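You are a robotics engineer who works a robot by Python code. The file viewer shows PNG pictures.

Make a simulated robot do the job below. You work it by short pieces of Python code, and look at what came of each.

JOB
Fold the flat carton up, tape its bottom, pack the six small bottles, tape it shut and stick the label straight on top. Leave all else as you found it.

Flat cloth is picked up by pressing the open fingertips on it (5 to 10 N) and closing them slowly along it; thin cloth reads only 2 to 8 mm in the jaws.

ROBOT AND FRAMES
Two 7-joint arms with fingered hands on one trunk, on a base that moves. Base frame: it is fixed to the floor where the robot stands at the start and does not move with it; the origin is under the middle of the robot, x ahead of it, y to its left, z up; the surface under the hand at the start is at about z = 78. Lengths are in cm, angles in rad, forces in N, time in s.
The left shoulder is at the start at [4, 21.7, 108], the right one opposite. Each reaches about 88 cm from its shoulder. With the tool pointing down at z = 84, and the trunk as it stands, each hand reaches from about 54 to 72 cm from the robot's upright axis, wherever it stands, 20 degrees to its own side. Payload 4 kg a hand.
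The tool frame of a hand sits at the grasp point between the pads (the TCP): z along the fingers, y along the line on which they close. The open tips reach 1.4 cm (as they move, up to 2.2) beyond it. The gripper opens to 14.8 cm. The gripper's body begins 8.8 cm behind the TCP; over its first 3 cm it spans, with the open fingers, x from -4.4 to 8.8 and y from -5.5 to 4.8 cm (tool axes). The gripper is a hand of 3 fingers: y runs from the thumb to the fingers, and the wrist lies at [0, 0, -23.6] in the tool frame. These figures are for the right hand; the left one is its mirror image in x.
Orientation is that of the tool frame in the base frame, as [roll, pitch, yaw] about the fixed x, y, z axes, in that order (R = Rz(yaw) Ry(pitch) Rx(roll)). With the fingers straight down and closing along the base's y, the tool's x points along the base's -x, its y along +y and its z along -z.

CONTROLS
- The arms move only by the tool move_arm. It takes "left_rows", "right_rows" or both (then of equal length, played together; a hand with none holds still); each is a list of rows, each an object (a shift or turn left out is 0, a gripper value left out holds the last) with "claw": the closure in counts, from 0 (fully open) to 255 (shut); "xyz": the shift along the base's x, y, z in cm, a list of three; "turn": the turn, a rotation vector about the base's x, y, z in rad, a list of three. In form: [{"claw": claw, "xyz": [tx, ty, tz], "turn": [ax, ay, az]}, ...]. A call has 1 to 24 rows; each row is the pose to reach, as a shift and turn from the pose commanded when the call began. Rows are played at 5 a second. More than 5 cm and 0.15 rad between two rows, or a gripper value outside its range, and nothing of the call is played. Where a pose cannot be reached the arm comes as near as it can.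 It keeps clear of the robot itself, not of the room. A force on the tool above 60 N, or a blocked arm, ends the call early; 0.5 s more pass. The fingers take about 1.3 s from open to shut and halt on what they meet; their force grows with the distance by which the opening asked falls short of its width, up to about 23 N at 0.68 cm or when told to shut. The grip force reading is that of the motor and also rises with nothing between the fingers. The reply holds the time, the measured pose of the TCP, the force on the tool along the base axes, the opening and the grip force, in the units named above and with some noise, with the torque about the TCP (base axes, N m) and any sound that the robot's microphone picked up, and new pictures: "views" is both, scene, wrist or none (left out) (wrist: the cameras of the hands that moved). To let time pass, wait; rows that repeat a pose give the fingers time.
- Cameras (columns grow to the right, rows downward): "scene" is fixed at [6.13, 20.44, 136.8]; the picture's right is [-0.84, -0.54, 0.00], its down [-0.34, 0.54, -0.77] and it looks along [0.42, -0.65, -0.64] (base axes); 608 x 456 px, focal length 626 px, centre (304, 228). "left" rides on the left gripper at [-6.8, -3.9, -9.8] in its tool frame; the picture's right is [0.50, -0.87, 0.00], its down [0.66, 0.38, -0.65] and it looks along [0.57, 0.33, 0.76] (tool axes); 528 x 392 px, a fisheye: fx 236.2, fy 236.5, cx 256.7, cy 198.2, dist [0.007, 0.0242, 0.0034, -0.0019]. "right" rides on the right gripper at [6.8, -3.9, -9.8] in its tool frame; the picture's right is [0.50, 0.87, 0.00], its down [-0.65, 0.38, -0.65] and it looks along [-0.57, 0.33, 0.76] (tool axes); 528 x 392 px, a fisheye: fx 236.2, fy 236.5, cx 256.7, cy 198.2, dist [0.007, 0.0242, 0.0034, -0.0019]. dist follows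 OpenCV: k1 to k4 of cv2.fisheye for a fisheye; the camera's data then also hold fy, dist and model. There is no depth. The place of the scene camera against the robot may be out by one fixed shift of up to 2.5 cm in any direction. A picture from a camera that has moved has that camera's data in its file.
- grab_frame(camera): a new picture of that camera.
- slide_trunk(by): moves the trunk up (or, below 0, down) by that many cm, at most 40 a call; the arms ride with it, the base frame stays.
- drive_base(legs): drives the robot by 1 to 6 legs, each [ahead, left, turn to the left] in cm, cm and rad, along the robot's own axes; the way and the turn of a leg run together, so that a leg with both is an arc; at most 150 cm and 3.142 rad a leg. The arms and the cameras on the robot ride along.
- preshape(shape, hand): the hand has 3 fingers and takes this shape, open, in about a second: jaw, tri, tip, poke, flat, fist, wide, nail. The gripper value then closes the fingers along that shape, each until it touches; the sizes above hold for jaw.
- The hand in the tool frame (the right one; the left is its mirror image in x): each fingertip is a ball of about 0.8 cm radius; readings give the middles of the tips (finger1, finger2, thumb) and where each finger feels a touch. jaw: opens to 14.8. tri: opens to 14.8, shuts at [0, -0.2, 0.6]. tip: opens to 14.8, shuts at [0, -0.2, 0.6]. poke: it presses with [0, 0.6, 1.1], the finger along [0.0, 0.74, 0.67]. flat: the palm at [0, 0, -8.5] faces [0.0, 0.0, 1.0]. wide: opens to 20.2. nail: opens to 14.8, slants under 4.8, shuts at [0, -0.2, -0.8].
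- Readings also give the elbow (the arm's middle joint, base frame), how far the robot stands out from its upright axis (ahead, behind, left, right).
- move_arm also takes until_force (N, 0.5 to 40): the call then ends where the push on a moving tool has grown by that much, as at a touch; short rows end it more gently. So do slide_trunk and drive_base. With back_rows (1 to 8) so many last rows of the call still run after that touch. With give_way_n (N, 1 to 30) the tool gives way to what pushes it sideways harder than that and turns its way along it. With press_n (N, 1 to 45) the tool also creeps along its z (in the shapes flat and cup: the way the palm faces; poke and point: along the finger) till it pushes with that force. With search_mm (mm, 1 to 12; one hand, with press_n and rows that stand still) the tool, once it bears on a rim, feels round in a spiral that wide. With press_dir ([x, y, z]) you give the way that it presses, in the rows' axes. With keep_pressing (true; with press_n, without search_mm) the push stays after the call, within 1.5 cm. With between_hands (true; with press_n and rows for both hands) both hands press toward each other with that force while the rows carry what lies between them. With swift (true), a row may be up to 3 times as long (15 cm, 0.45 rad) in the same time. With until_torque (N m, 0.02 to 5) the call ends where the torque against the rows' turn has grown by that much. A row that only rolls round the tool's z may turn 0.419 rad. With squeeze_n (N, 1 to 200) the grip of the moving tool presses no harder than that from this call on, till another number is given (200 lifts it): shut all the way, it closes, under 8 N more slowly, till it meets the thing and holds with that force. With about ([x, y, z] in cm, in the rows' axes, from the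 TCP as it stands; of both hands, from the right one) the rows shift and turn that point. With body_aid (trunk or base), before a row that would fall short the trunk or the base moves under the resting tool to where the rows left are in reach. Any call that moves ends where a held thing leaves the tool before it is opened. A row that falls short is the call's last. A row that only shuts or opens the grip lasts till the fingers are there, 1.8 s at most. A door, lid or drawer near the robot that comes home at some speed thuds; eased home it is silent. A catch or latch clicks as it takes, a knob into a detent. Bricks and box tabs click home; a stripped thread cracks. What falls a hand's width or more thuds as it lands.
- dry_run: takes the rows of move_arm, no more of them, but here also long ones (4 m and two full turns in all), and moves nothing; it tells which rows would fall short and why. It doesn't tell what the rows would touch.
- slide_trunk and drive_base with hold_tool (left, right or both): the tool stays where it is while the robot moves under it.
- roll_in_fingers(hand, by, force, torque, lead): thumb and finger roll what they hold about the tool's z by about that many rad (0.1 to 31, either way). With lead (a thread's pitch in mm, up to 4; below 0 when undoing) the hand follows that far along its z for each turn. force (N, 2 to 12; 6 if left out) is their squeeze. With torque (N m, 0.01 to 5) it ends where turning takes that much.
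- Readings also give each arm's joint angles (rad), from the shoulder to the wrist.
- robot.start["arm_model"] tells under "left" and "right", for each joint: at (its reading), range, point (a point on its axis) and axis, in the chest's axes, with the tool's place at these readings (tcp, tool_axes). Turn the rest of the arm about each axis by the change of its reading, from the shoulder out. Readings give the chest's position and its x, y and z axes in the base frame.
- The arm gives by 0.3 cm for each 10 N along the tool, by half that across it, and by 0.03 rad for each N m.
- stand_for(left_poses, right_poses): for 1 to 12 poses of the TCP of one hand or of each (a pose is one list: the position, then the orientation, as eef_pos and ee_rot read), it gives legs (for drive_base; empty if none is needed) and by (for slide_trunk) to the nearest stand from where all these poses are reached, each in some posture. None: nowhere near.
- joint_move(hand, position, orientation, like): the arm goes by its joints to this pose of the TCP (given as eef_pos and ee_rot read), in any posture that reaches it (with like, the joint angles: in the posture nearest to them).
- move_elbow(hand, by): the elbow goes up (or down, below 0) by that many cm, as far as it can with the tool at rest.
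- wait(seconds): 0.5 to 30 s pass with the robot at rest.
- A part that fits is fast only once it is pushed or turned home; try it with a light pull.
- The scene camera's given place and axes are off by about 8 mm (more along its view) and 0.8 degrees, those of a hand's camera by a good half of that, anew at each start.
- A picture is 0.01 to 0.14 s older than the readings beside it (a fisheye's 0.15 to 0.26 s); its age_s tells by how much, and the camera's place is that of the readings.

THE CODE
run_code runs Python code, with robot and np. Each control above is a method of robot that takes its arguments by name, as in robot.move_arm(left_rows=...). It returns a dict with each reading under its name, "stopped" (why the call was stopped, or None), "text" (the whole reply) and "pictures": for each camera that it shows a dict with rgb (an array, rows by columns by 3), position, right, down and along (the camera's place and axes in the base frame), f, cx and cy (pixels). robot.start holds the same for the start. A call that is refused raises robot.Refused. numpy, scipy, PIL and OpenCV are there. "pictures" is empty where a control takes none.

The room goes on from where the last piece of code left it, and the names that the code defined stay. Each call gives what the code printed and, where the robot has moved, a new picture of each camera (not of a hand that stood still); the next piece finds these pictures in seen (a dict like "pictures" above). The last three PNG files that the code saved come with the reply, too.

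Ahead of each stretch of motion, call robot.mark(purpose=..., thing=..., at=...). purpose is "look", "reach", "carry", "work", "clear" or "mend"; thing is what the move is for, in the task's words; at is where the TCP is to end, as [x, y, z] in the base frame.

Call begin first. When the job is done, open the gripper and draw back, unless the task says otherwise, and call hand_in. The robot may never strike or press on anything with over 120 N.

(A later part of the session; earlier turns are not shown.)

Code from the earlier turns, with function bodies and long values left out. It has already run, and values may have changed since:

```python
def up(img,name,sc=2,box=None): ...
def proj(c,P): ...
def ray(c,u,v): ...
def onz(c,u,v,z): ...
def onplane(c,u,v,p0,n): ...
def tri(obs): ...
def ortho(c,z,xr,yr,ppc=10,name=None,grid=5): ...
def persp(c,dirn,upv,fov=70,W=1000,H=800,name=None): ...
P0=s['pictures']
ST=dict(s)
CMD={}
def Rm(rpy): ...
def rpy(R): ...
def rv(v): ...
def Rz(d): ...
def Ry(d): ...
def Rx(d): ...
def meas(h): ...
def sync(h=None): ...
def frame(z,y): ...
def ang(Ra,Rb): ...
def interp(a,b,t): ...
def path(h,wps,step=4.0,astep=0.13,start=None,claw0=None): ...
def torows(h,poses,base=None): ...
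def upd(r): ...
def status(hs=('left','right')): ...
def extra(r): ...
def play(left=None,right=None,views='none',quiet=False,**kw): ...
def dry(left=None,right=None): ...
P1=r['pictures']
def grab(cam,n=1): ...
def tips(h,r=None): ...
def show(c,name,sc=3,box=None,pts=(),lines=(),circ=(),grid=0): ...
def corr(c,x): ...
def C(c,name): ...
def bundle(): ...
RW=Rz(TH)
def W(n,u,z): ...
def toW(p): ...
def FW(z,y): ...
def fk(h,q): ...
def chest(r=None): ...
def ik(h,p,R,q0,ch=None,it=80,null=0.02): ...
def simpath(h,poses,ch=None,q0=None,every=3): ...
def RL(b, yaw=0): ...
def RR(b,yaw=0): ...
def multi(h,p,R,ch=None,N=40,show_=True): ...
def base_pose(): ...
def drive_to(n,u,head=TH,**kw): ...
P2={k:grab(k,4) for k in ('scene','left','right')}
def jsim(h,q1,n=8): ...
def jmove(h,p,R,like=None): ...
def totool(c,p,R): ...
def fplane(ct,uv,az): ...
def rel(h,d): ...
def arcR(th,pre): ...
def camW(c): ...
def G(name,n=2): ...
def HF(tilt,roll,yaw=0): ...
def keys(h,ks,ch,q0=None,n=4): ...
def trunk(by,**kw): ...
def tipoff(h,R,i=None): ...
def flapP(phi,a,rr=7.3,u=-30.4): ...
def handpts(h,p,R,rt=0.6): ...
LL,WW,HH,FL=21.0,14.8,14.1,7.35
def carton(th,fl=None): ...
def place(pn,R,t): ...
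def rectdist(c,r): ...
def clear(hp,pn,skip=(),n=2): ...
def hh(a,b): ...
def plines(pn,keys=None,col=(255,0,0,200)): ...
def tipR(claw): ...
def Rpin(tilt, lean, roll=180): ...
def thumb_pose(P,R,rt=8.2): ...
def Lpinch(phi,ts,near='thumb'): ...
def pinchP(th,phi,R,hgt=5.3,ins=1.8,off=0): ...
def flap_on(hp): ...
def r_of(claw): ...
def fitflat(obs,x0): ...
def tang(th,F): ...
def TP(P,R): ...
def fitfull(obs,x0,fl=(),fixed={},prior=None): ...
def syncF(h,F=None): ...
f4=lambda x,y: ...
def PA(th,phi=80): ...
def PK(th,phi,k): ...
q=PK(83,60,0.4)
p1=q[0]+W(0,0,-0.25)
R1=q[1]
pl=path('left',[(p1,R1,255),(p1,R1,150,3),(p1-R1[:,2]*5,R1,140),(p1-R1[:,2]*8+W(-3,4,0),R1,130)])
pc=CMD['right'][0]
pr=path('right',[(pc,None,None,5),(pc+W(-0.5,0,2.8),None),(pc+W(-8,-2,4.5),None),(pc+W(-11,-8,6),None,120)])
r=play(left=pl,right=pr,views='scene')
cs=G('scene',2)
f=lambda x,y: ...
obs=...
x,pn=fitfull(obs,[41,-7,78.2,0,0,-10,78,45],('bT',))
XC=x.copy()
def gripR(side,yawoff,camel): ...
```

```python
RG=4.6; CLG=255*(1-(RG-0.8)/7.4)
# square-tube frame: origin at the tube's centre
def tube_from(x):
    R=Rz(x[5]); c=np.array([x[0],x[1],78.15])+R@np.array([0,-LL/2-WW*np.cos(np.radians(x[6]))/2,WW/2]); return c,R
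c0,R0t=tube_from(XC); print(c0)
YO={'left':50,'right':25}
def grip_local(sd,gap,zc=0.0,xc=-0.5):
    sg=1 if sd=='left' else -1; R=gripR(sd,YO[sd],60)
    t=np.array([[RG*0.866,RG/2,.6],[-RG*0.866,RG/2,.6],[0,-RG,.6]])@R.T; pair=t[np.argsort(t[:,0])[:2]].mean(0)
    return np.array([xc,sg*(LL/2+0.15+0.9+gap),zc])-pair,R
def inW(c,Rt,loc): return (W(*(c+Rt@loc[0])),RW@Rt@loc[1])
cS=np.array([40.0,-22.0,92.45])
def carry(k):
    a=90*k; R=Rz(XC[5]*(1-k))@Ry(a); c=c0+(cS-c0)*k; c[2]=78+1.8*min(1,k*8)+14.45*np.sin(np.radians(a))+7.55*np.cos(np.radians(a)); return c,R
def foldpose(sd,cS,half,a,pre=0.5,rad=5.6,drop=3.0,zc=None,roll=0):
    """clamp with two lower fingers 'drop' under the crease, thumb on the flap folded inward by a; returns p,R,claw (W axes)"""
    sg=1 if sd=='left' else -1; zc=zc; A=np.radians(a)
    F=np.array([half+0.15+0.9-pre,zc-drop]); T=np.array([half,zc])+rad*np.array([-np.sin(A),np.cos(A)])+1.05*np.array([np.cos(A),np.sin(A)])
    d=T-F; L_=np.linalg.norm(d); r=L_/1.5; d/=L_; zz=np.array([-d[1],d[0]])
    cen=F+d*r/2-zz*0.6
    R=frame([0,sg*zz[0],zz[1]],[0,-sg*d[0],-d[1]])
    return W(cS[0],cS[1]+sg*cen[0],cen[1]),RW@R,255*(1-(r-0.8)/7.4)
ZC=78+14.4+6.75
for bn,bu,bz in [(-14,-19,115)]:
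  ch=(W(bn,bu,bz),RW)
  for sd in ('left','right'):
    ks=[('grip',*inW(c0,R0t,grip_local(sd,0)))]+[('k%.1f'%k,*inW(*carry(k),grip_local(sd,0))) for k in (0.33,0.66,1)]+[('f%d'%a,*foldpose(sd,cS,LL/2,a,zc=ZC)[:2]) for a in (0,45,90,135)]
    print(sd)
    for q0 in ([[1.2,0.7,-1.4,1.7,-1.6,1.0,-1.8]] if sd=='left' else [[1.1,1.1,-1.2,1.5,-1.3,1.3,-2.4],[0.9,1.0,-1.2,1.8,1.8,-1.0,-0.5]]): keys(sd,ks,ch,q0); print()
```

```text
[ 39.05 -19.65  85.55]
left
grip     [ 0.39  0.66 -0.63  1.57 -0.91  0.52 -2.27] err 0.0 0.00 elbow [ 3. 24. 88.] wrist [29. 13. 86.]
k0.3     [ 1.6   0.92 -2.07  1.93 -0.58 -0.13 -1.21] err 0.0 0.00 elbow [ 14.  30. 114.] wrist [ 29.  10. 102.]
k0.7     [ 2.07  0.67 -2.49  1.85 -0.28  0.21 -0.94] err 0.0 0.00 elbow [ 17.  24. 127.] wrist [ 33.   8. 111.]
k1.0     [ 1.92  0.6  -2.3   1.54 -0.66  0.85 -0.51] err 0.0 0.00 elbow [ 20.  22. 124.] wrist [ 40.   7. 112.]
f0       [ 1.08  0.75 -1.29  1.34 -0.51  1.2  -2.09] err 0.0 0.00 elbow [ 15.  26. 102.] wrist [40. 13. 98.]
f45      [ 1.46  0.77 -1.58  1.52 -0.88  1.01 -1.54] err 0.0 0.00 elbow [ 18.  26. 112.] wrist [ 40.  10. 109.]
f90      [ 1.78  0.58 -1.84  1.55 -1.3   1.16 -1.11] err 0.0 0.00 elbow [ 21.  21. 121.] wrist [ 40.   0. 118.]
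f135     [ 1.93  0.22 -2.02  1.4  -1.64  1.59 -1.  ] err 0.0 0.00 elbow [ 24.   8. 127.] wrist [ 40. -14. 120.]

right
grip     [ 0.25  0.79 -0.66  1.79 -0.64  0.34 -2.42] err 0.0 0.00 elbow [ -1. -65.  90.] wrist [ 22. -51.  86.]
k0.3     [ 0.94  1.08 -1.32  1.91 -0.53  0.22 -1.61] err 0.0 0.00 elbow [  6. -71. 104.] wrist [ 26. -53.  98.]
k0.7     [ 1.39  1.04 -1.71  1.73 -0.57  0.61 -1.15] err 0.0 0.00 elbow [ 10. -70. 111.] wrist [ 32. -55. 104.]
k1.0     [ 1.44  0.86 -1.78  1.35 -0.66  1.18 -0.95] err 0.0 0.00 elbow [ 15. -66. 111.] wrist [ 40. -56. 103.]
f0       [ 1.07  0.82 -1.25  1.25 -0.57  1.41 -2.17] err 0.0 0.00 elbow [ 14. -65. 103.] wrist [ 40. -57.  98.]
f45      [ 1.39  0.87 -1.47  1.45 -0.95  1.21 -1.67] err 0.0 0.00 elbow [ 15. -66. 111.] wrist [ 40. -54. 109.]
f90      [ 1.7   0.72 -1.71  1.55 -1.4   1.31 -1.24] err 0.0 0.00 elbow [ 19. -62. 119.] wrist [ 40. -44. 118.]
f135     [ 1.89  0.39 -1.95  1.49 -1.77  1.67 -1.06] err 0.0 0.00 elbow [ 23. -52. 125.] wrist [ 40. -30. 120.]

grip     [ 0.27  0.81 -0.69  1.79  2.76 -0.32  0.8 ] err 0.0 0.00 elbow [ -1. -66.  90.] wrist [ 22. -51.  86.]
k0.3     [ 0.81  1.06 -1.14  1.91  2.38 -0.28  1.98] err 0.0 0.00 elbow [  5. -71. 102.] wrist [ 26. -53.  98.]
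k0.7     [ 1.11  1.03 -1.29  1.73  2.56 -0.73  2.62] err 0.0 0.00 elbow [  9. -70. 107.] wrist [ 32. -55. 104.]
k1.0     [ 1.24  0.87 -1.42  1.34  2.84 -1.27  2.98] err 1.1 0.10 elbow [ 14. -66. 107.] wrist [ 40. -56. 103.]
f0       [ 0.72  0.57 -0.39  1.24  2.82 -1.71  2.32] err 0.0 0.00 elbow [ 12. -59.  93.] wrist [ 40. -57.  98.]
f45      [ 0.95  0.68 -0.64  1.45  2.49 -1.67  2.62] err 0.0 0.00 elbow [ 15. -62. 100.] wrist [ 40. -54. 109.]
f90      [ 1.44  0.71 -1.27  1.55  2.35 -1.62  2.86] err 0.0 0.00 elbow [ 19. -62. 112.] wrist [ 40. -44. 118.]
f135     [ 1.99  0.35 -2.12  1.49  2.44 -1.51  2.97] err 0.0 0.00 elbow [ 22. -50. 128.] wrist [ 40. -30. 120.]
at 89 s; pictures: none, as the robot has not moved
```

```python
OFF={'left':(38,35),'right':(0,0)}
def grip_local(sd,gap,zc=0.0,xc=-0.3):
    sg=1 if sd=='left' else -1; off,az=OFF[sd]; R=Ry(az)@gripR(sd,off,60)
    t=np.array([[RG*0.866,RG/2,.6],[-RG*0.866,RG/2,.6],[0,-RG,.6]])@R.T
    pair=t[np.argsort(sg*t[:,1])[:2]].mean(0) if off>0 else t.mean(0)
    return np.array([xc,sg*(LL/2+0.15+0.9+gap),zc])-pair,R
BOT={'y1':(40.6,19.6),'p1':(54,10.4)}
def botclear(hp,extra_=()):
    return min((round(float(np.hypot(max(np.hypot(c_[0]-b[0],c_[1]-b[1])-2.8,0),max(c_[2]-89.3,0))-rr),1),nm,k) for c_,rr,nm in list(hp)+list(extra_) for k,b in BOT.items())
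for gap in (0,3):
    p,R=inW(c0,R0t,grip_local('left',gap)); hp=handpts('left',p,R,RG); print(gap,botclear(hp),'low',min(c_[2]-rr for c_,rr,nm in hp),clear(hp,pn,(),3))
for bn,bu,bz in [(-10,-18,115)]:
  ch=(W(bn,bu,bz),RW)
  for sd in ('left','right'):
    ks=[('grip',*inW(c0,R0t,grip_local(sd,0)))]+[('k%.1f'%k,*inW(*carry(k),grip_local(sd,0))) for k in (0.33,0.66,1)]+[('f%d'%a,*foldpose(sd,cS,LL/2,a,zc=ZC)[:2]) for a in (0,45,90,135)]
    print(sd)
    for q0 in ([[1.2,0.7,-1.4,1.7,-1.6,1.0,-1.8]] if sd=='left' else [[1.1,1.1,-1.2,1.5,-1.3,1.3,-2.4]]): keys(sd,ks,ch,q0); print()
```

```text
0 (0.3, 'body', 'y1') low 81.3367291321352 [(-0.5, 'fa2', 'L'), (2.3, 'fa1', 'bL'), (3.2, 'th2', 'T')]
3 (-1.3, 'body', 'y1') low 81.3367291321352 [(2.4, 'fa2', 'L'), (4.1, 'fa2', 'G'), (4.4, 'fa2', 'bL')]
left
grip     [ 0.8   0.85 -1.11  1.63 -1.15  0.68 -1.42] err 0.0 0.00 elbow [13. 30. 98.] wrist [36. 14. 93.]
k0.3     [ 1.23  0.89 -1.37  1.73 -1.32  0.91 -0.64] err 0.0 0.00 elbow [ 18.  30. 107.] wrist [ 39.  12. 105.]
k0.7     [ 1.38  0.79 -1.45  1.56 -1.25  1.28 -0.38] err 0.0 0.00 elbow [ 21.  28. 110.] wrist [ 43.  11. 109.]
k1.0     [ 1.36  0.66 -1.51  1.3  -1.13  1.59 -0.25] err 0.0 0.00 elbow [ 24.  24. 109.] wrist [ 47.  10. 105.]
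f0       [ 0.78  0.73 -0.84  1.55 -0.88  1.16 -1.79] err 0.0 0.00 elbow [15. 26. 96.] wrist [40. 13. 98.]
f45      [ 1.18  0.8  -1.16  1.71 -1.28  1.1  -1.25] err 0.0 0.00 elbow [ 19.  28. 106.] wrist [ 40.  10. 109.]
f90      [ 1.56  0.64 -1.48  1.74 -1.66  1.36 -0.91] err 0.0 0.00 elbow [ 25.  23. 115.] wrist [ 40.   0. 118.]
f135     [ 1.84  0.29 -1.81  1.58 -1.86  1.75 -0.86] err 0.0 0.00 elbow [ 28.  11. 124.] wrist [ 40. -14. 120.]

right
grip     [ 0.44  0.88 -0.86  1.61 -0.67  0.94 -2.66] err 0.0 0.00 elbow [  6. -66.  93.] wrist [ 30. -54.  86.]
k0.3     [ 0.63  0.96 -0.9   1.67 -0.67  1.   -1.98] err 0.0 0.00 elbow [  9. -68.  98.] wrist [ 33. -56.  94.]
k0.7     [ 0.81  0.96 -1.04  1.57 -0.64  1.14 -1.5 ] err 0.0 0.00 elbow [ 11. -68. 101.] wrist [ 37. -57.  96.]
k1.0     [ 0.93  0.9  -1.19  1.37 -0.64  1.36 -1.14] err 0.0 0.00 elbow [ 14. -66. 101.] wrist [ 40. -58.  95.]
f0       [ 0.83  0.87 -0.92  1.43 -0.76  1.37 -2.01] err 0.0 0.00 elbow [ 13. -66. 100.] wrist [ 40. -57.  98.]
f45      [ 1.17  0.94 -1.15  1.63 -1.16  1.26 -1.51] err 0.0 0.00 elbow [ 16. -67. 107.] wrist [ 40. -54. 109.]
f90      [ 1.53  0.82 -1.43  1.73 -1.63  1.46 -1.13] err 0.0 0.00 elbow [ 21. -64. 115.] wrist [ 40. -44. 118.]
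f135     [ 1.82  0.5  -1.78  1.69 -1.94  1.8  -0.98] err 0.0 0.00 elbow [ 26. -54. 123.] wrist [ 40. -30. 120.]
at 89 s; pictures: none, as the robot has not moved
```

```python
cl_=G('left',2); s0=camW(C(P0['scene'],'scene')); l0=camW(C(P0['left'],'left')); l1=camW(C(P1['left'],'left')); l2=camW(C(P2['left'],'left'))
print('purple cap',tri([(s0,33,297),(l0,57,95),(l2,319.5,256),(cl_,179.5,294)]))
print('yellow cap',tri([(s0,6,437),(l2,288,345)]))
show(l2,'a.png',4,(130,60,400,360),grid=20); show(l1,'b.png',4,(180,50,500,300),grid=20)
OFF['left']=(48,45)
for gap in (0,3):
    p,R=inW(c0,R0t,grip_local('left',gap)); hp=handpts('left',p,R,RG); print(gap,botclear(hp),'low',min(c_[2]-rr for c_,rr,nm in hp),clear(hp,pn,(),3))
```

```text
purple cap (array([54.03, 10.99, 89.8 ]), [0.7, 2.8, 2.5, 2.7])
yellow cap (array([39.97, 20.23, 90.09]), [2.5, 1.1])
0 (5.1, 'body', 'y1') low 81.33529043804708 [(-0.5, 'fa2', 'L'), (1.7, 'fa1', 'bL'), (3.2, 'th1', 'T')]
3 (3.6, 'body', 'y1') low 81.33529043804708 [(2.5, 'fa2', 'L'), (4.0, 'fa2', 'bL'), (4.5, 'fa2', 'G')]
at 89 s; pictures: a.png, b.png
```

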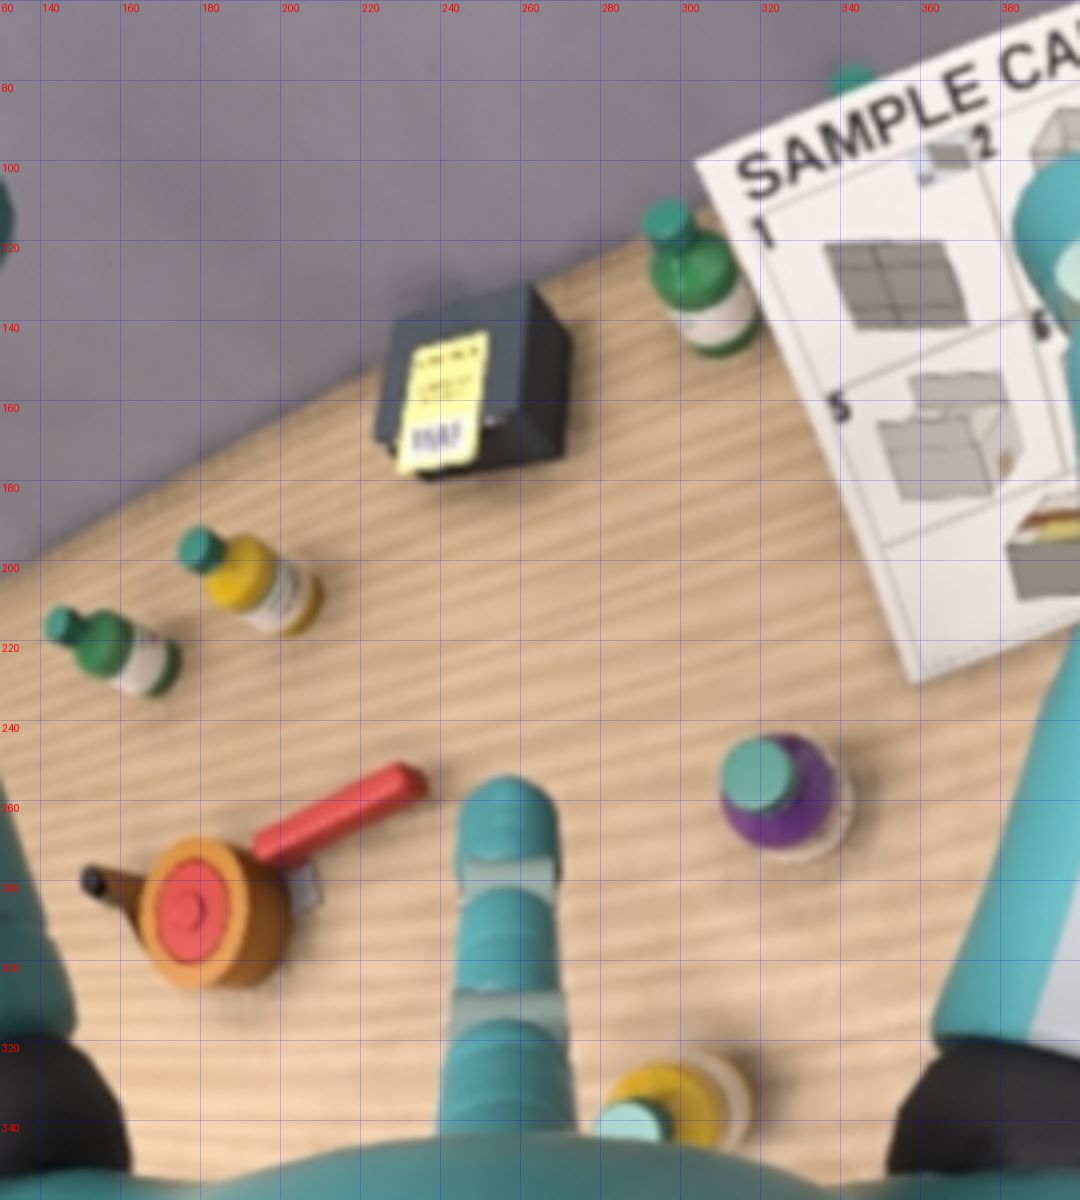

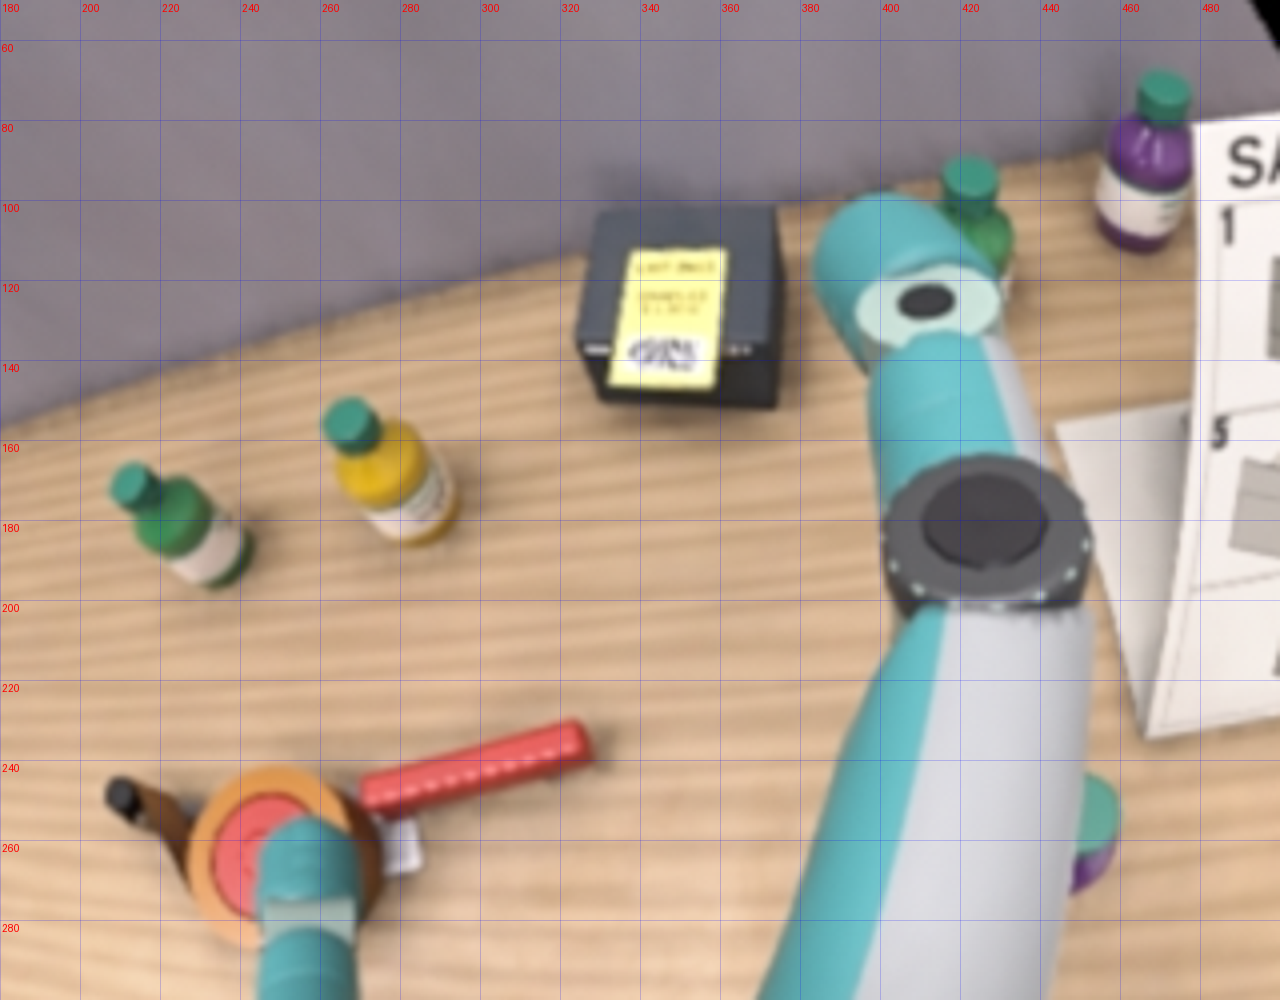

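```python
BOT={'y1':(40.2,20.0),'p1':(54,10.8)}
dW=W(-10+25.07,-18+11.57,0)
pRg,RRg=inW(c0,R0t,grip_local('right',0))
pR=pRg+W(0,-12,6)-dW
qR,ep,er,pts=ik('right',pR,RRg,[0.7,1.1,-1.0,1.6,-0.8,1.1,-2.4],None,200); print(toW(pR),qR,ep,er,toW(pts[3]))
def jcheck(h,q1,pn,rt=4.6,n=10):
    q0=np.array(ST[h+'_joint angles']); cp,cR=chest()
    for t in np.linspace(0,1,n):
        p,R,pts,_=fk(h,q0+(np.array(q1)-q0)*t); hp=handpts(h,cR@p+cp,cR@R,rt)
        tb=min([c_[2]-rr-78 for c_,rr,nm in hp if c_[0]+rr>25.5 and c_[1]+rr>-46]+[99])
        print('%.2f'%t,'tcp',toW(cR@p+cp).round(0),clear(hp,pn,(),1),'table %.1f'%tb)
jcheck('right',qR,pn)
hp=handpts('left',CMD['left'][0]+dW,CMD['left'][1],4.4); print('left after drive',toW(CMD['left'][0]+dW),clear(hp,pn,(),2))
```

```text
[ 20.79 -36.94  91.55] [ 0.45  1.11 -0.76  1.53 -0.61  1.25 -2.74] 0.0010502309461056223 0.00011325073481572578 [-11.02 -64.71  99.98]
0.00 tcp [ 14. -19.  82.] [(6.5, 'th2', 'bR')] table 99.0
0.11 tcp [ 15. -18.  79.] [(4.5, 'th2', 'bG')] table 99.0
0.22 tcp [ 18. -16.  78.] [(1.4, 'th2', 'bG')] table 99.0
0.33 tcp [ 23. -16.  80.] [(1.3, 'cam', 'bR')] table 2.0
0.44 tcp [ 28. -17.  82.] [(-0.7, 'fa2', 'bG')] table -0.7
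0.56 tcp [ 31. -20.  86.] [(-3.4, 'body', 'bR')] table 2.8
0.67 tcp [ 32. -24.  89.] [(-0.8, 'fa1', 'R')] table 6.2
0.78 tcp [ 30. -28.  91.] [(-0.9, 'fa2', 'R')] table 8.9
0.89 tcp [ 26. -32.  92.] [(1.6, 'fb2', 'bR')] table 10.5
1.00 tcp [ 21. -37.  92.] [(7.8, 'fa2', 'bR')] table 12.4
left after drive [ 42.55  -7.79 103.62] [(9.0, 'th2', 'bT'), (9.2, 'th2', 'L')]
at 89 s; pictures: none, as the robot has not moved
```

```python
Rm1=interp(CMD['right'],(pR,RRg),0.3)[1]; pm=W(17,-45,93)
pr=path('right',[(W(14,-32,86),None),(pm,Rm1)])
qm=simpath('right',pr)
for q in pr[::2]: print(clear(handpts('right',q[0],q[1],4.6),pn,(),1))
sv=ST['right_joint angles']; ST['right_joint angles']=list(qm)
pR=pRg+W(0,-14,8)-dW
qR,ep,er,pts=ik('right',pR,RRg,[0.7,1.1,-1.0,1.6,-0.8,1.1,-2.4],None,200); print(toW(pR),qR)
jcheck('right',qR,pn); ST['right_joint angles']=sv
```

```text
0 q [ 1.3   0.51 -1.88  2.49  1.32 -2.23 -0.07] err 0.1 0.00 elbowW [ 11. -48. 105.] wristW [  1. -22. 102.]
1 q [ 1.3   0.64 -1.85  2.49  1.28 -2.18 -0.17] err 2.1 0.06 elbowW [  9. -52. 106.] wristW [  2. -25. 102.]
2 q [ 1.27  0.77 -1.78  2.49  1.25 -2.13 -0.31] err 3.7 0.11 elbowW [  6. -56. 106.] wristW [  3. -29. 103.]
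3 q [ 1.23  0.92 -1.69  2.49  1.22 -2.05 -0.47] err 5.0 0.14 elbowW [  2. -60. 107.] wristW [  4. -32. 104.]
4 q [ 1.12  1.1  -1.55  2.49  1.03 -1.84 -0.79] err 6.6 0.17 elbowW [ -3. -64. 107.] wristW [  4. -37. 104.]
5 q [ 1.02  1.27 -1.45  2.49  0.85 -1.54 -1.09] err 6.8 0.16 elbowW [ -9. -67. 109.] wristW [  3. -42. 104.]
6 q [ 0.95  1.43 -1.38  2.49  0.69 -1.21 -1.33] err 5.2 0.11 elbowW [-14. -69. 111.] wristW [  1. -46. 105.]
7 q [ 0.89  1.56 -1.33  2.49  0.56 -0.87 -1.53] err 1.7 0.04 elbowW [-18. -69. 114.] wristW [ -1. -49. 106.]
8 q [ 0.87  1.67 -1.34  2.43  0.43 -0.53 -1.69] err 0.0 0.00 elbowW [-21. -70. 116.] wristW [ -1. -52. 106.]
[(4.2, 'th2', 'bR')]
[(4.5, 'th2', 'bR')]
[(8.0, 'th2', 'bR')]
[(10.7, 'fb2', 'bR')]
[(14.4, 'fb2', 'bR')]
[ 20.79 -38.94  93.55] [ 0.47  1.15 -0.75  1.52 -0.6   1.3  -2.74]
0.00 tcp [ 17. -45.  93.] [(14.4, 'fb2', 'bR')] table 99.0
0.11 tcp [ 20. -43.  94.] [(12.0, 'fb2', 'bR')] table 99.0
0.22 tcp [ 22. -42.  95.] [(10.3, 'fb2', 'bR')] table 99.0
0.33 tcp [ 23. -40.  96.] [(9.0, 'fb2', 'bR')] table 15.1
0.44 tcp [ 24. -39.  97.] [(8.2, 'fb2', 'bR')] table 16.0
0.56 tcp [ 24. -38.  97.] [(7.7, 'fb2', 'bR')] table 16.5
0.67 tcp [ 24. -38.  97.] [(7.6, 'fb2', 'bR')] table 16.6
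0.78 tcp [ 23. -38.  96.] [(8.0, 'fb2', 'bR')] table 16.3
0.89 tcp [ 22. -38.  95.] [(8.8, 'fb2', 'bR')] table 15.6
1.00 tcp [ 21. -39.  94.] [(9.8, 'fa2', 'R')] table 14.4
at 89 s; pictures: none, as the robot has not moved
```

```python
I_=lambda k:interp(CMD['right'],(pR,RRg),k)[1]
pr=path('right',[(W(15.5,-27,83),I_(0.1)),(W(18,-36,85),I_(0.25)),(W(20,-43,90),I_(0.42))])
qm=simpath('right',pr)
print([clear(handpts('right',q[0],q[1],4.6),pn,(),1)[0][0] for q in pr],[round(max([c_[0]+rr for c_,rr,nm in handpts('right',q[0],q[1],4.6) if c_[2]-rr<78.5]+[0]),1) for q in pr])
sv=ST['right_joint angles']; ST['right_joint angles']=list(qm); jcheck('right',qR,pn); ST['right_joint angles']=sv
dry(right=pr);
```

```text
0 q [ 1.11  0.61 -1.73  2.49  1.15 -2.24 -0.31] err 0.5 0.01 elbowW [  7. -51. 101.] wristW [  1. -24. 101.]
1 q [ 0.99  0.8  -1.63  2.49  0.89 -2.02 -0.66] err 2.3 0.06 elbowW [  2. -57. 100.] wristW [  1. -29.  99.]
2 q [ 0.9   0.97 -1.53  2.49  0.68 -1.74 -0.95] err 2.7 0.07 elbowW [ -3. -61. 101.] wristW [  1. -34.  99.]
3 q [ 0.83  1.13 -1.46  2.49  0.5  -1.43 -1.18] err 1.6 0.04 elbowW [ -7. -65. 103.] wristW [  1. -38.  99.]
6 q [ 0.82  1.48 -1.44  2.34  0.02 -0.54 -1.47] err 0.0 0.00 elbowW [-16. -69. 111.] wristW [  1. -50. 100.]
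7 q [ 0.8   1.54 -1.39  2.24 -0.3  -0.27 -1.35] err 0.0 0.00 elbowW [-18. -69. 113.] wristW [  2. -54. 100.]
[3.5, 2.5, 3.4, 5.3, 7.6, 8.9, 10.5, 12.3] [0, 0, 0, 0, 0, 0, 0, 0]
0.00 tcp [ 20. -43.  90.] [(12.3, 'fb2', 'bR')] table 99.0
0.11 tcp [ 21. -42.  90.] [(11.1, 'th2', 'bR')] table 99.0
0.22 tcp [ 22. -40.  90.] [(9.5, 'th2', 'bR')] table 99.0
0.33 tcp [ 22. -39.  90.] [(8.3, 'th2', 'bR')] table 8.8
0.44 tcp [ 22. -38.  90.] [(7.6, 'th2', 'bR')] table 9.4
0.56 tcp [ 22. -38.  90.] [(7.3, 'th2', 'bR')] table 10.1
0.67 tcp [ 22. -38.  91.] [(7.5, 'th2', 'bT')] table 11.0
0.78 tcp [ 22. -38.  92.] [(8.0, 'th2', 'bT')] table 12.1
0.89 tcp [ 21. -38.  93.] [(8.9, 'th2', 'bT')] table 13.3
1.00 tcp [ 21. -39.  94.] [(9.8, 'fa2', 'R')] table 14.4
right hand would fall short: row 2, 3, 4, 5, 6, 7, 8 (row 2: joint 4 at its end (1 is at the shoulder); short by 3.8 cm and 0.105 rad; another posture of the arm reaches the last pose; with body_aid the robot looks for a place from which the rows are in reach)
right fingertips at the last pose, as now bent (base frame): [[10.3, -50.3, 87.1], [8.2, -42.5, 87.8], [12.3, -46.0, 93.8]]
at 89 s; pictures: scene
```

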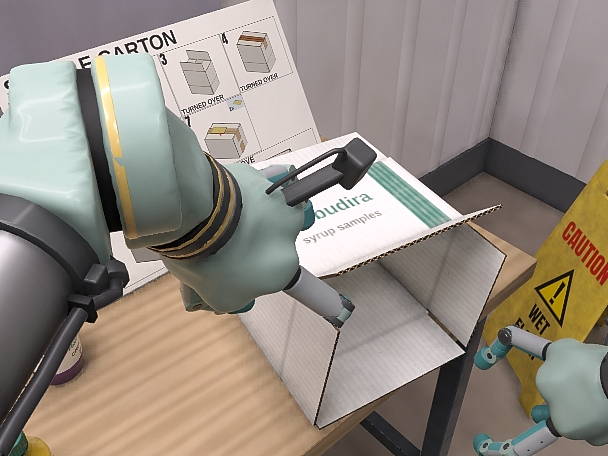

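```python
pr=path('right',[(W(14.5,-27,81),Rpin(22,10,172)),(W(16,-36,82),Rpin(20,30,185)),(W(19.5,-43,88),I_(0.5))])
qm=simpath('right',pr)
print([clear(handpts('right',q[0],q[1],4.6),pn,(),1)[0][0] for q in pr],[round(max([c_[0]+rr for c_,rr,nm in handpts('right',q[0],q[1],4.6) if c_[2]-rr<78.5]+[0]),1) for q in pr])
rr_=dry(right=pr)
```

```text
0 q [ 1.01  0.59 -1.53  2.45  1.31 -2.24 -0.39] err 0.0 0.00 elbowW [  6. -51.  98.] wristW [  2. -23. 102.]
3 q [ 0.92  1.02 -1.32  2.39  1.23 -1.46 -1.23] err 0.0 0.00 elbowW [ -3. -63. 103.] wristW [  6. -36. 102.]
6 q [ 0.81  1.33 -1.24  2.24  1.3  -0.79 -2.03] err 0.0 0.00 elbowW [-12. -68. 108.] wristW [  7. -48. 101.]
9 q [ 0.68  1.44 -1.22  2.25  0.84 -0.43 -2.13] err 0.0 0.00 elbowW [-15. -69. 110.] wristW [  3. -51. 100.]
12 q [-0.01  1.47 -0.6   2.17 -0.4  -0.11 -1.43] err 0.0 0.00 elbowW [-18. -69. 110.] wristW [  2. -55.  97.]
13 q [-0.36  1.37 -0.18  2.12 -0.68  0.02 -1.36] err 0.0 0.00 elbowW [-21. -69. 107.] wristW [  2. -56.  96.]
[4.2, 3.1, 3.3, 4.5, 6.6, 9.0, 9.4, 9.8, 10.3, 10.7, 11.2, 11.7, 12.3, 12.9] [np.float64(12.9), np.float64(13.0), np.float64(13.0), np.float64(13.8), np.float64(14.6), np.float64(15.3), 0, 0, 0, 0, 0, 0, 0, 0]
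every row is in reach
right fingertips at the last pose, as now bent (base frame): [[10.6, -50.1, 85.3], [7.5, -42.6, 85.5], [11.3, -45.5, 92.0]]
at 89 s; pictures: scene
```

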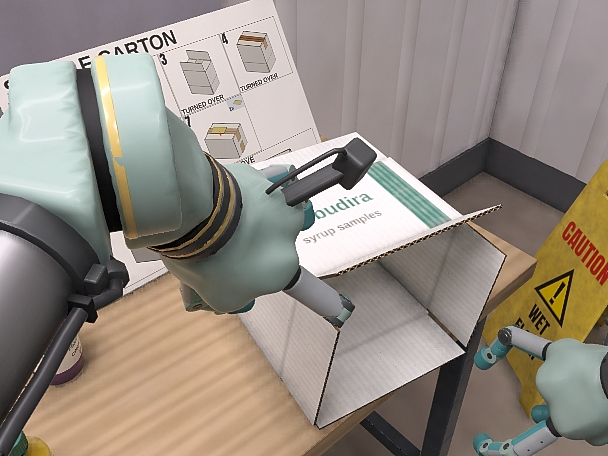

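```python
pr=path('right',[(W(14.5,-27,81),Rpin(22,10,172),CLG),(W(16,-36,82),Rpin(20,30,185)),(W(17,-41,86),Rpin(20,42,192))])
pLg,RLg=inW(c0,R0t,grip_local('left',0))
pl=path('left',[(pLg+W(0,4,13)-dW,RLg,CLG,len(pr))])
print(len(pl),len(pr),[clear(handpts('left',q[0],q[1],4.6),pn,(),1)[0][0] for q in pl], botclear(handpts('left',pl[-1][0]+dW,RLg,4.6)))
robot.mark(purpose='reach',thing='short walls of the opened carton',at=pRg.tolist())
r=play(left=pl,right=pr)
jcheck('right',qR,pn)
```

```text
16 8 [7.6, 7.6, 7.6, 7.8, 8.0, 8.2, 8.0, 7.9, 7.8, 7.8, 7.8, 7.9, 8.0, 8.3, 8.6, 9.0] (10.6, 'fb0', 'p1')
   > left joints allow a turn about the tool's z of: [2.269, -4.887]
   > right joints allow a turn about the tool's z of: [5.76, -0.175]
left p [27.81 -2.52 97.64] z [ 0.17 -0.84 -0.52] y [-0.16  0.5  -0.85] F [-0.3, -0.5, -0.6] T [-0.01, 0.0, -0.01] gap 7.57 gf 0.1 q [1.435, 1.082, -1.562, 1.929, -1.333, 0.627, -0.695] err 0.20 0.007
right p [  7.06 -43.56  85.47] z [ 0.48  0.54 -0.7 ] y [-0.88  0.28 -0.39] F [-0.4, -0.3, 0.1] T [0.0, -0.02, -0.02] gap 7.65 gf 0.0 q [0.766, 1.436, -1.154, 2.056, 2.033, -0.7, -2.744] err 0.64 0.004
0.00 tcp [ 16. -41.  86.] [(12.4, 'fb2', 'bR')] table 99.0
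0.11 tcp [ 23. -43.  87.] [(11.5, 'fb2', 'bR')] table 10.5
0.22 tcp [ 28. -45.  90.] [(11.7, 'fb2', 'bR')] table 10.1
0.33 tcp [ 31. -46.  93.] [(11.5, 'fb2', 'R')] table 12.9
0.44 tcp [ 33. -46.  97.] [(11.3, 'fb2', 'R')] table 15.7
0.56 tcp [ 32. -45.  99.] [(11.1, 'fb2', 'R')] table 16.9
0.67 tcp [ 30. -43. 100.] [(10.5, 'fb2', 'R')] table 16.9
0.78 tcp [ 28. -41. 100.] [(9.2, 'fb2', 'bT')] table 16.8
0.89 tcp [ 24. -40.  97.] [(8.9, 'fb2', 'bR')] table 17.7
1.00 tcp [ 21. -39.  94.] [(10.0, 'fa2', 'T')] table 14.7
at 94 s; pictures: scene, right, left
```

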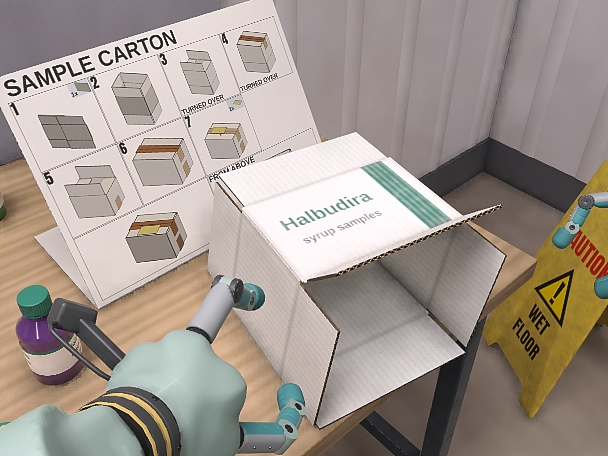

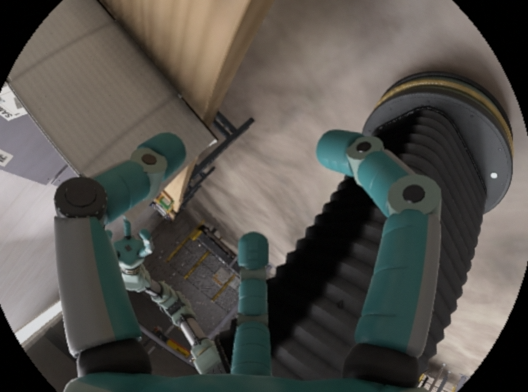

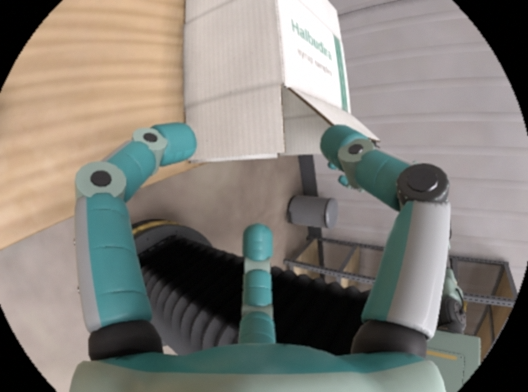

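```python
jmove('right',pR,RRg,qR)
r=drive_to(-10,-18); status()
cs=G('scene',2)
obs=[(cs,'bT',3,501.4,205.8),(cs,'bT',2,338.3,274.4),(cs,'bR',2,506.1,255.3),(cs,'bL',3,338.9,331.4),(cs,'bL',2,315,424.7),(cs,'tT',3,355.6,132.2),(cs,'bG',2,465.8,352.5)]
show(cs,'a.png',2.5,lines=plines(pn),circ=[(toW(p),0.95) for p in np.vstack([tips('left'),tips('right')])]);
```

```text
right p [ 11.53 -42.61  93.45] z [0.45 0.89 0.  ] y [ 0.45 -0.22 -0.87] F [0.1, 0.3, -0.3] T [0.02, 0.01, 0.0] gap 7.65 gf 0.0 q [0.435, 1.154, -0.71, 1.545, -0.613, 1.29, -2.719] err 0.11 0.004
base W [-10.07 -18.12   0.  ] -12.776958831417359 None
left p [ 41.07 -12.02  97.79] z [ 0.17 -0.84 -0.52] y [-0.16  0.5  -0.85] F [-0.2, 0.0, 0.7] T [-0.01, -0.02, 0.0] gap 7.57 gf 0.1 q [1.459, 1.084, -1.588, 1.932, -1.318, 0.618, -0.698] err 0.00 0.000
right p [ 24.69 -52.15  93.57] z [0.45 0.89 0.  ] y [ 0.45 -0.22 -0.87] F [0.5, 0.2, -0.9] T [0.01, -0.01, 0.02] gap 7.65 gf 0.1 q [0.435, 1.154, -0.71, 1.545, -0.614, 1.29, -2.721] err 0.00 0.000
at 101 s; pictures: scene, right, left, a.png
```

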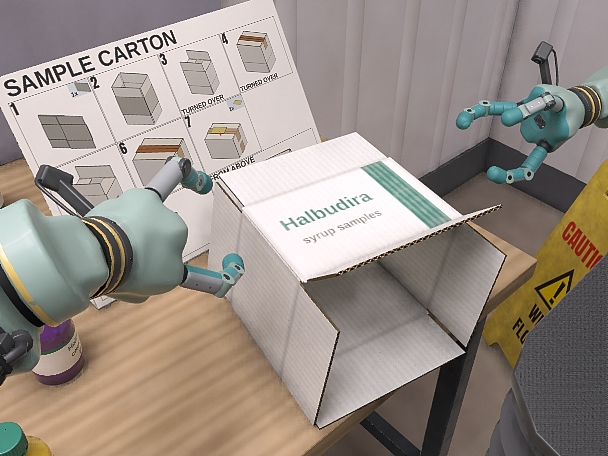

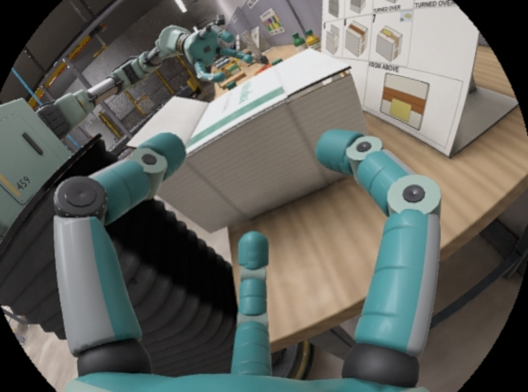

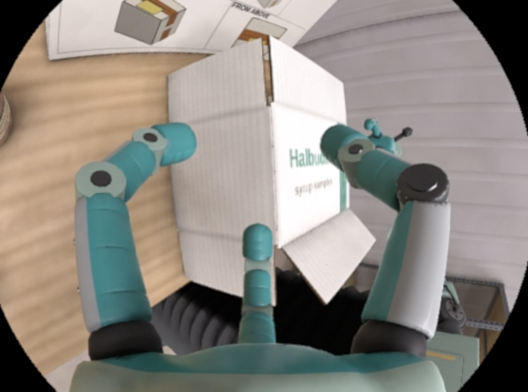

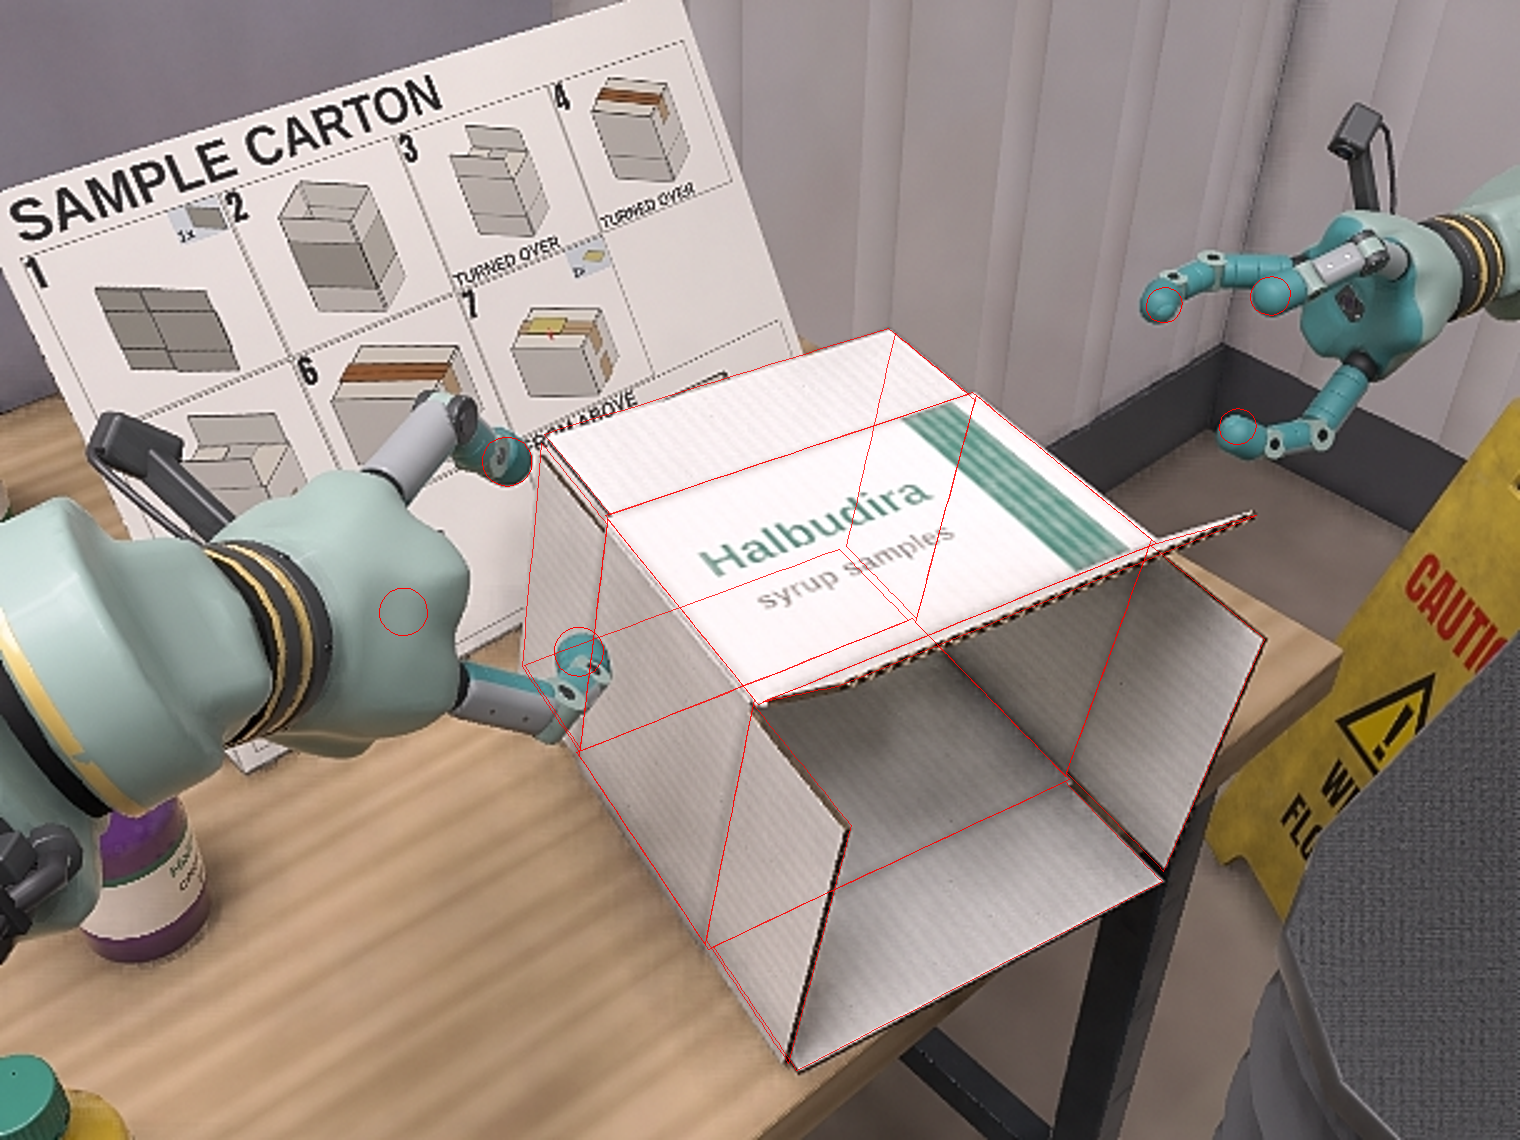

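```python
def gp(sd,gap,c=None,R=None): return inW(c0 if c is None else c,R0t if R is None else R,grip_local(sd,gap))
pl=path('left',[(*gp('left',2.5),None,4),(*gp('left',0.6),None,2),(*gp('left',-0.25),None,4),(None,None,None,2)])
pr=path('right',[(*gp('right',2.5),None,4),(*gp('right',0.6),None,2),(*gp('right',-0.25),None,4),(None,None,None,2)])
robot.mark(purpose='reach',thing='short walls of the opened carton',at=pr[-1][0].tolist())
r=play(left=pl,right=pr,views='both'); print(toW(r['left_mean force']),toW(r['right_mean force']))
```

```text
> left_mean force: [4.53, 7.89, 1.12]
   > left_touch: [-, [4.25, 1.88, 1.55], [0.52, -4.88, 1.34]]
   > right_mean force: [-4.47, -7.79, 0.27]
   > right_touch: [[4.11, 2.25, 1.49], [-4.24, 2.02, 1.45], [-0.09, -5.08, 1.41]]
   > left joints allow a turn about the tool's z of: [2.269, -5.934]
   > right joints allow a turn about the tool's z of: [6.283, -0.524]
left p [ 40.36 -15.79  84.73] z [ 0.17 -0.83 -0.52] y [-0.17  0.5  -0.85] F [5.1, 9.1, 0.2] T [-0.18, -0.04, 0.05] gap 7.54 gf 0.0 q [1.201, 0.937, -1.644, 1.819, -1.374, 0.358, -0.716] err 0.46 0.006
right p [ 27.8  -38.86  85.51] z [0.45 0.89 0.01] y [ 0.45 -0.22 -0.87] F [-3.8, -8.1, 0.0] T [0.13, -0.09, -0.05] gap 7.67 gf 0.1 q [0.41, 0.885, -0.824, 1.634, -0.677, 0.932, -2.655] err 0.49 0.006
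[2.64 8.71 1.12] [-2.6  -8.6   0.27]
at 104 s; pictures: scene, right, left
```

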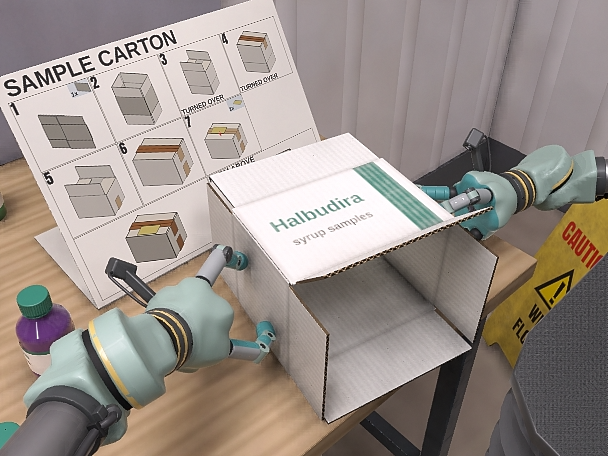

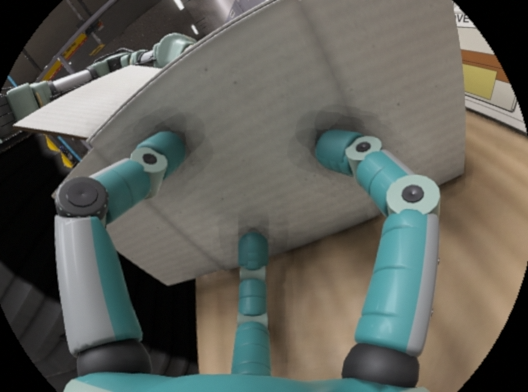

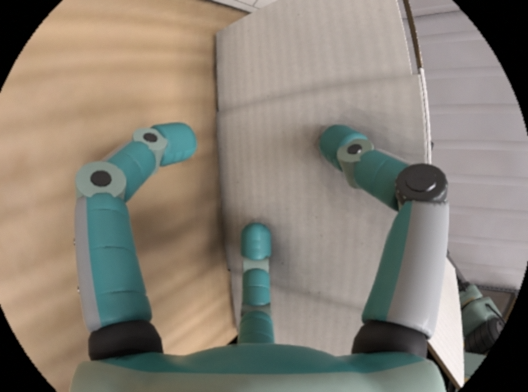

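```python
ks=[0.02,0.06]+list(np.linspace(0.125,1,15))
def sm(k): return k
pl=[(*gp('left',-0.33,*carry(k)),CLG) for k in ks]; pr=[(*gp('right',-0.33,*carry(k)),CLG) for k in ks]
cE,RE=carry(1); print(cE)
for dz_ in (-0.8,-1.3):
    pl.append((*gp('left',-0.33,cE+[0,0,dz_],RE),CLG)); pr.append((*gp('right',-0.33,cE+[0,0,dz_],RE),CLG))
rr_=dry(left=pl,right=pr)
if 'every row' in rr_['text']:
    robot.mark(purpose='carry',thing='opened carton, bottom end up',at=pr[-1][0].tolist())
    r=play(left=pl+[pl[-1]],right=pr+[pr[-1]],views='both')
```

```text
[ 40.   -22.    94.25]
every row is in reach
left fingertips at the last pose, as now bent (base frame): [[34.6, -13.9, 89.9], [33.8, -18.8, 95.9], [39.3, -20.0, 90.5]]
right fingertips at the last pose, as now bent (base frame): [[31.4, -41.4, 88.6], [27.5, -40.6, 95.5], [35.4, -42.4, 95.6]]
   > left_touch: [-, [4.33, 1.88, 1.44], [0.47, -4.87, 1.39]]
   > right_touch: [[4.16, 2.3, 1.51], [-4.08, 2.28, 1.48], [0.01, -4.97, 1.52]]
   > left joints allow a turn about the tool's z of: [2.618, -3.665]
   > right joints allow a turn about the tool's z of: [4.887, -2.094]
left p [ 36.41 -16.85  92.26] z [-0.66 -0.53 -0.53] y [-0.75  0.55  0.38] F [2.6, 12.9, -0.3] T [-0.09, 0.02, 0.03] gap 7.55 gf 0.0 q [1.531, 0.515, -1.878, 1.094, -1.004, 1.801, -0.419] err 0.49 0.006
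right p [ 31.28 -42.58  93.12] z [ 0.23  0.97 -0.  ] y [-0.84  0.2  -0.5 ] F [-0.9, -12.6, -1.1] T [-0.1, 0.07, -0.04] gap 7.56 gf 0.0 q [0.942, 0.922, -1.258, 1.384, -0.586, 1.34, -1.192] err 0.65 0.006
at 108 s; pictures: scene, right, left
```

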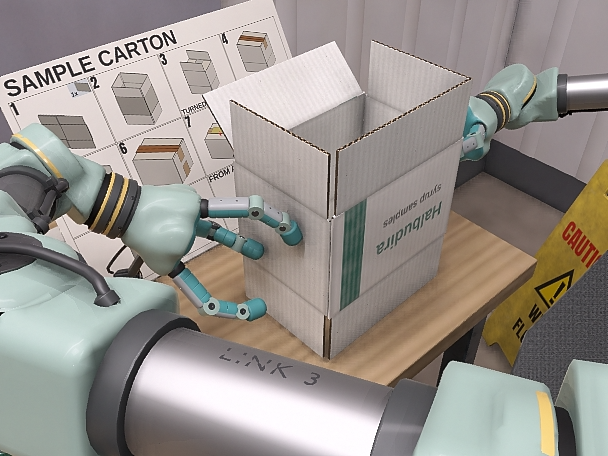

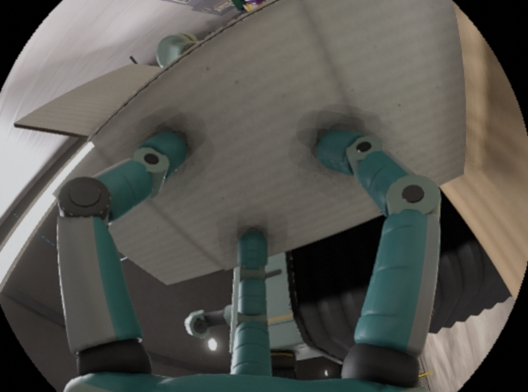

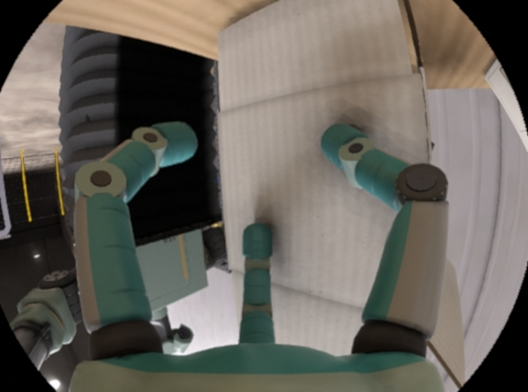

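```python
r=play(left=path('left',[(*gp('left',-0.33,cE+[0,0,-2.0],RE),None,3),(None,None,None,2)]),right=path('right',[(*gp('right',-0.33,cE+[0,0,-2.0],RE),None,3),(None,None,None,2)]),views='scene')
print(toW(r['left_mean force']),toW(r['right_mean force']))
cs=G('scene',2); show(cs,'a.png',4,(180,20,500,370),grid=20);
```

```text
> left_mean force: [2.68, 12.05, -0.23]
   > left_touch: [-, [4.34, 1.89, 1.48], [0.52, -5.0, 1.46]]
   > right_mean force: [-2.57, -12.24, -0.89]
   > right_touch: [[4.33, 2.04, 1.42], [-4.22, 2.11, 1.52], [-0.04, -4.98, 1.43]]
   > left joints allow a turn about the tool's z of: [2.618, -3.665]
   > right joints allow a turn about the tool's z of: [4.887, -2.094]
left p [ 36.52 -16.84  91.65] z [-0.66 -0.53 -0.53] y [-0.75  0.55  0.38] F [2.7, 12.3, -0.6] T [-0.12, 0.0, 0.0] gap 7.66 gf 0.0 q [1.52, 0.511, -1.878, 1.084, -1.005, 1.799, -0.428] err 0.51 0.004
right p [ 31.3  -42.6   92.39] z [ 0.22  0.98 -0.  ] y [-0.85  0.19 -0.5 ] F [-2.0, -12.5, -0.2] T [0.03, 0.02, 0.04] gap 7.67 gf 0.2 q [0.932, 0.913, -1.258, 1.367, -0.593, 1.354, -1.213] err 0.67 0.005
[-0.1  12.34 -0.23] [  0.25 -12.5   -0.89]
at 110 s; pictures: scene, right, left, a.png
```

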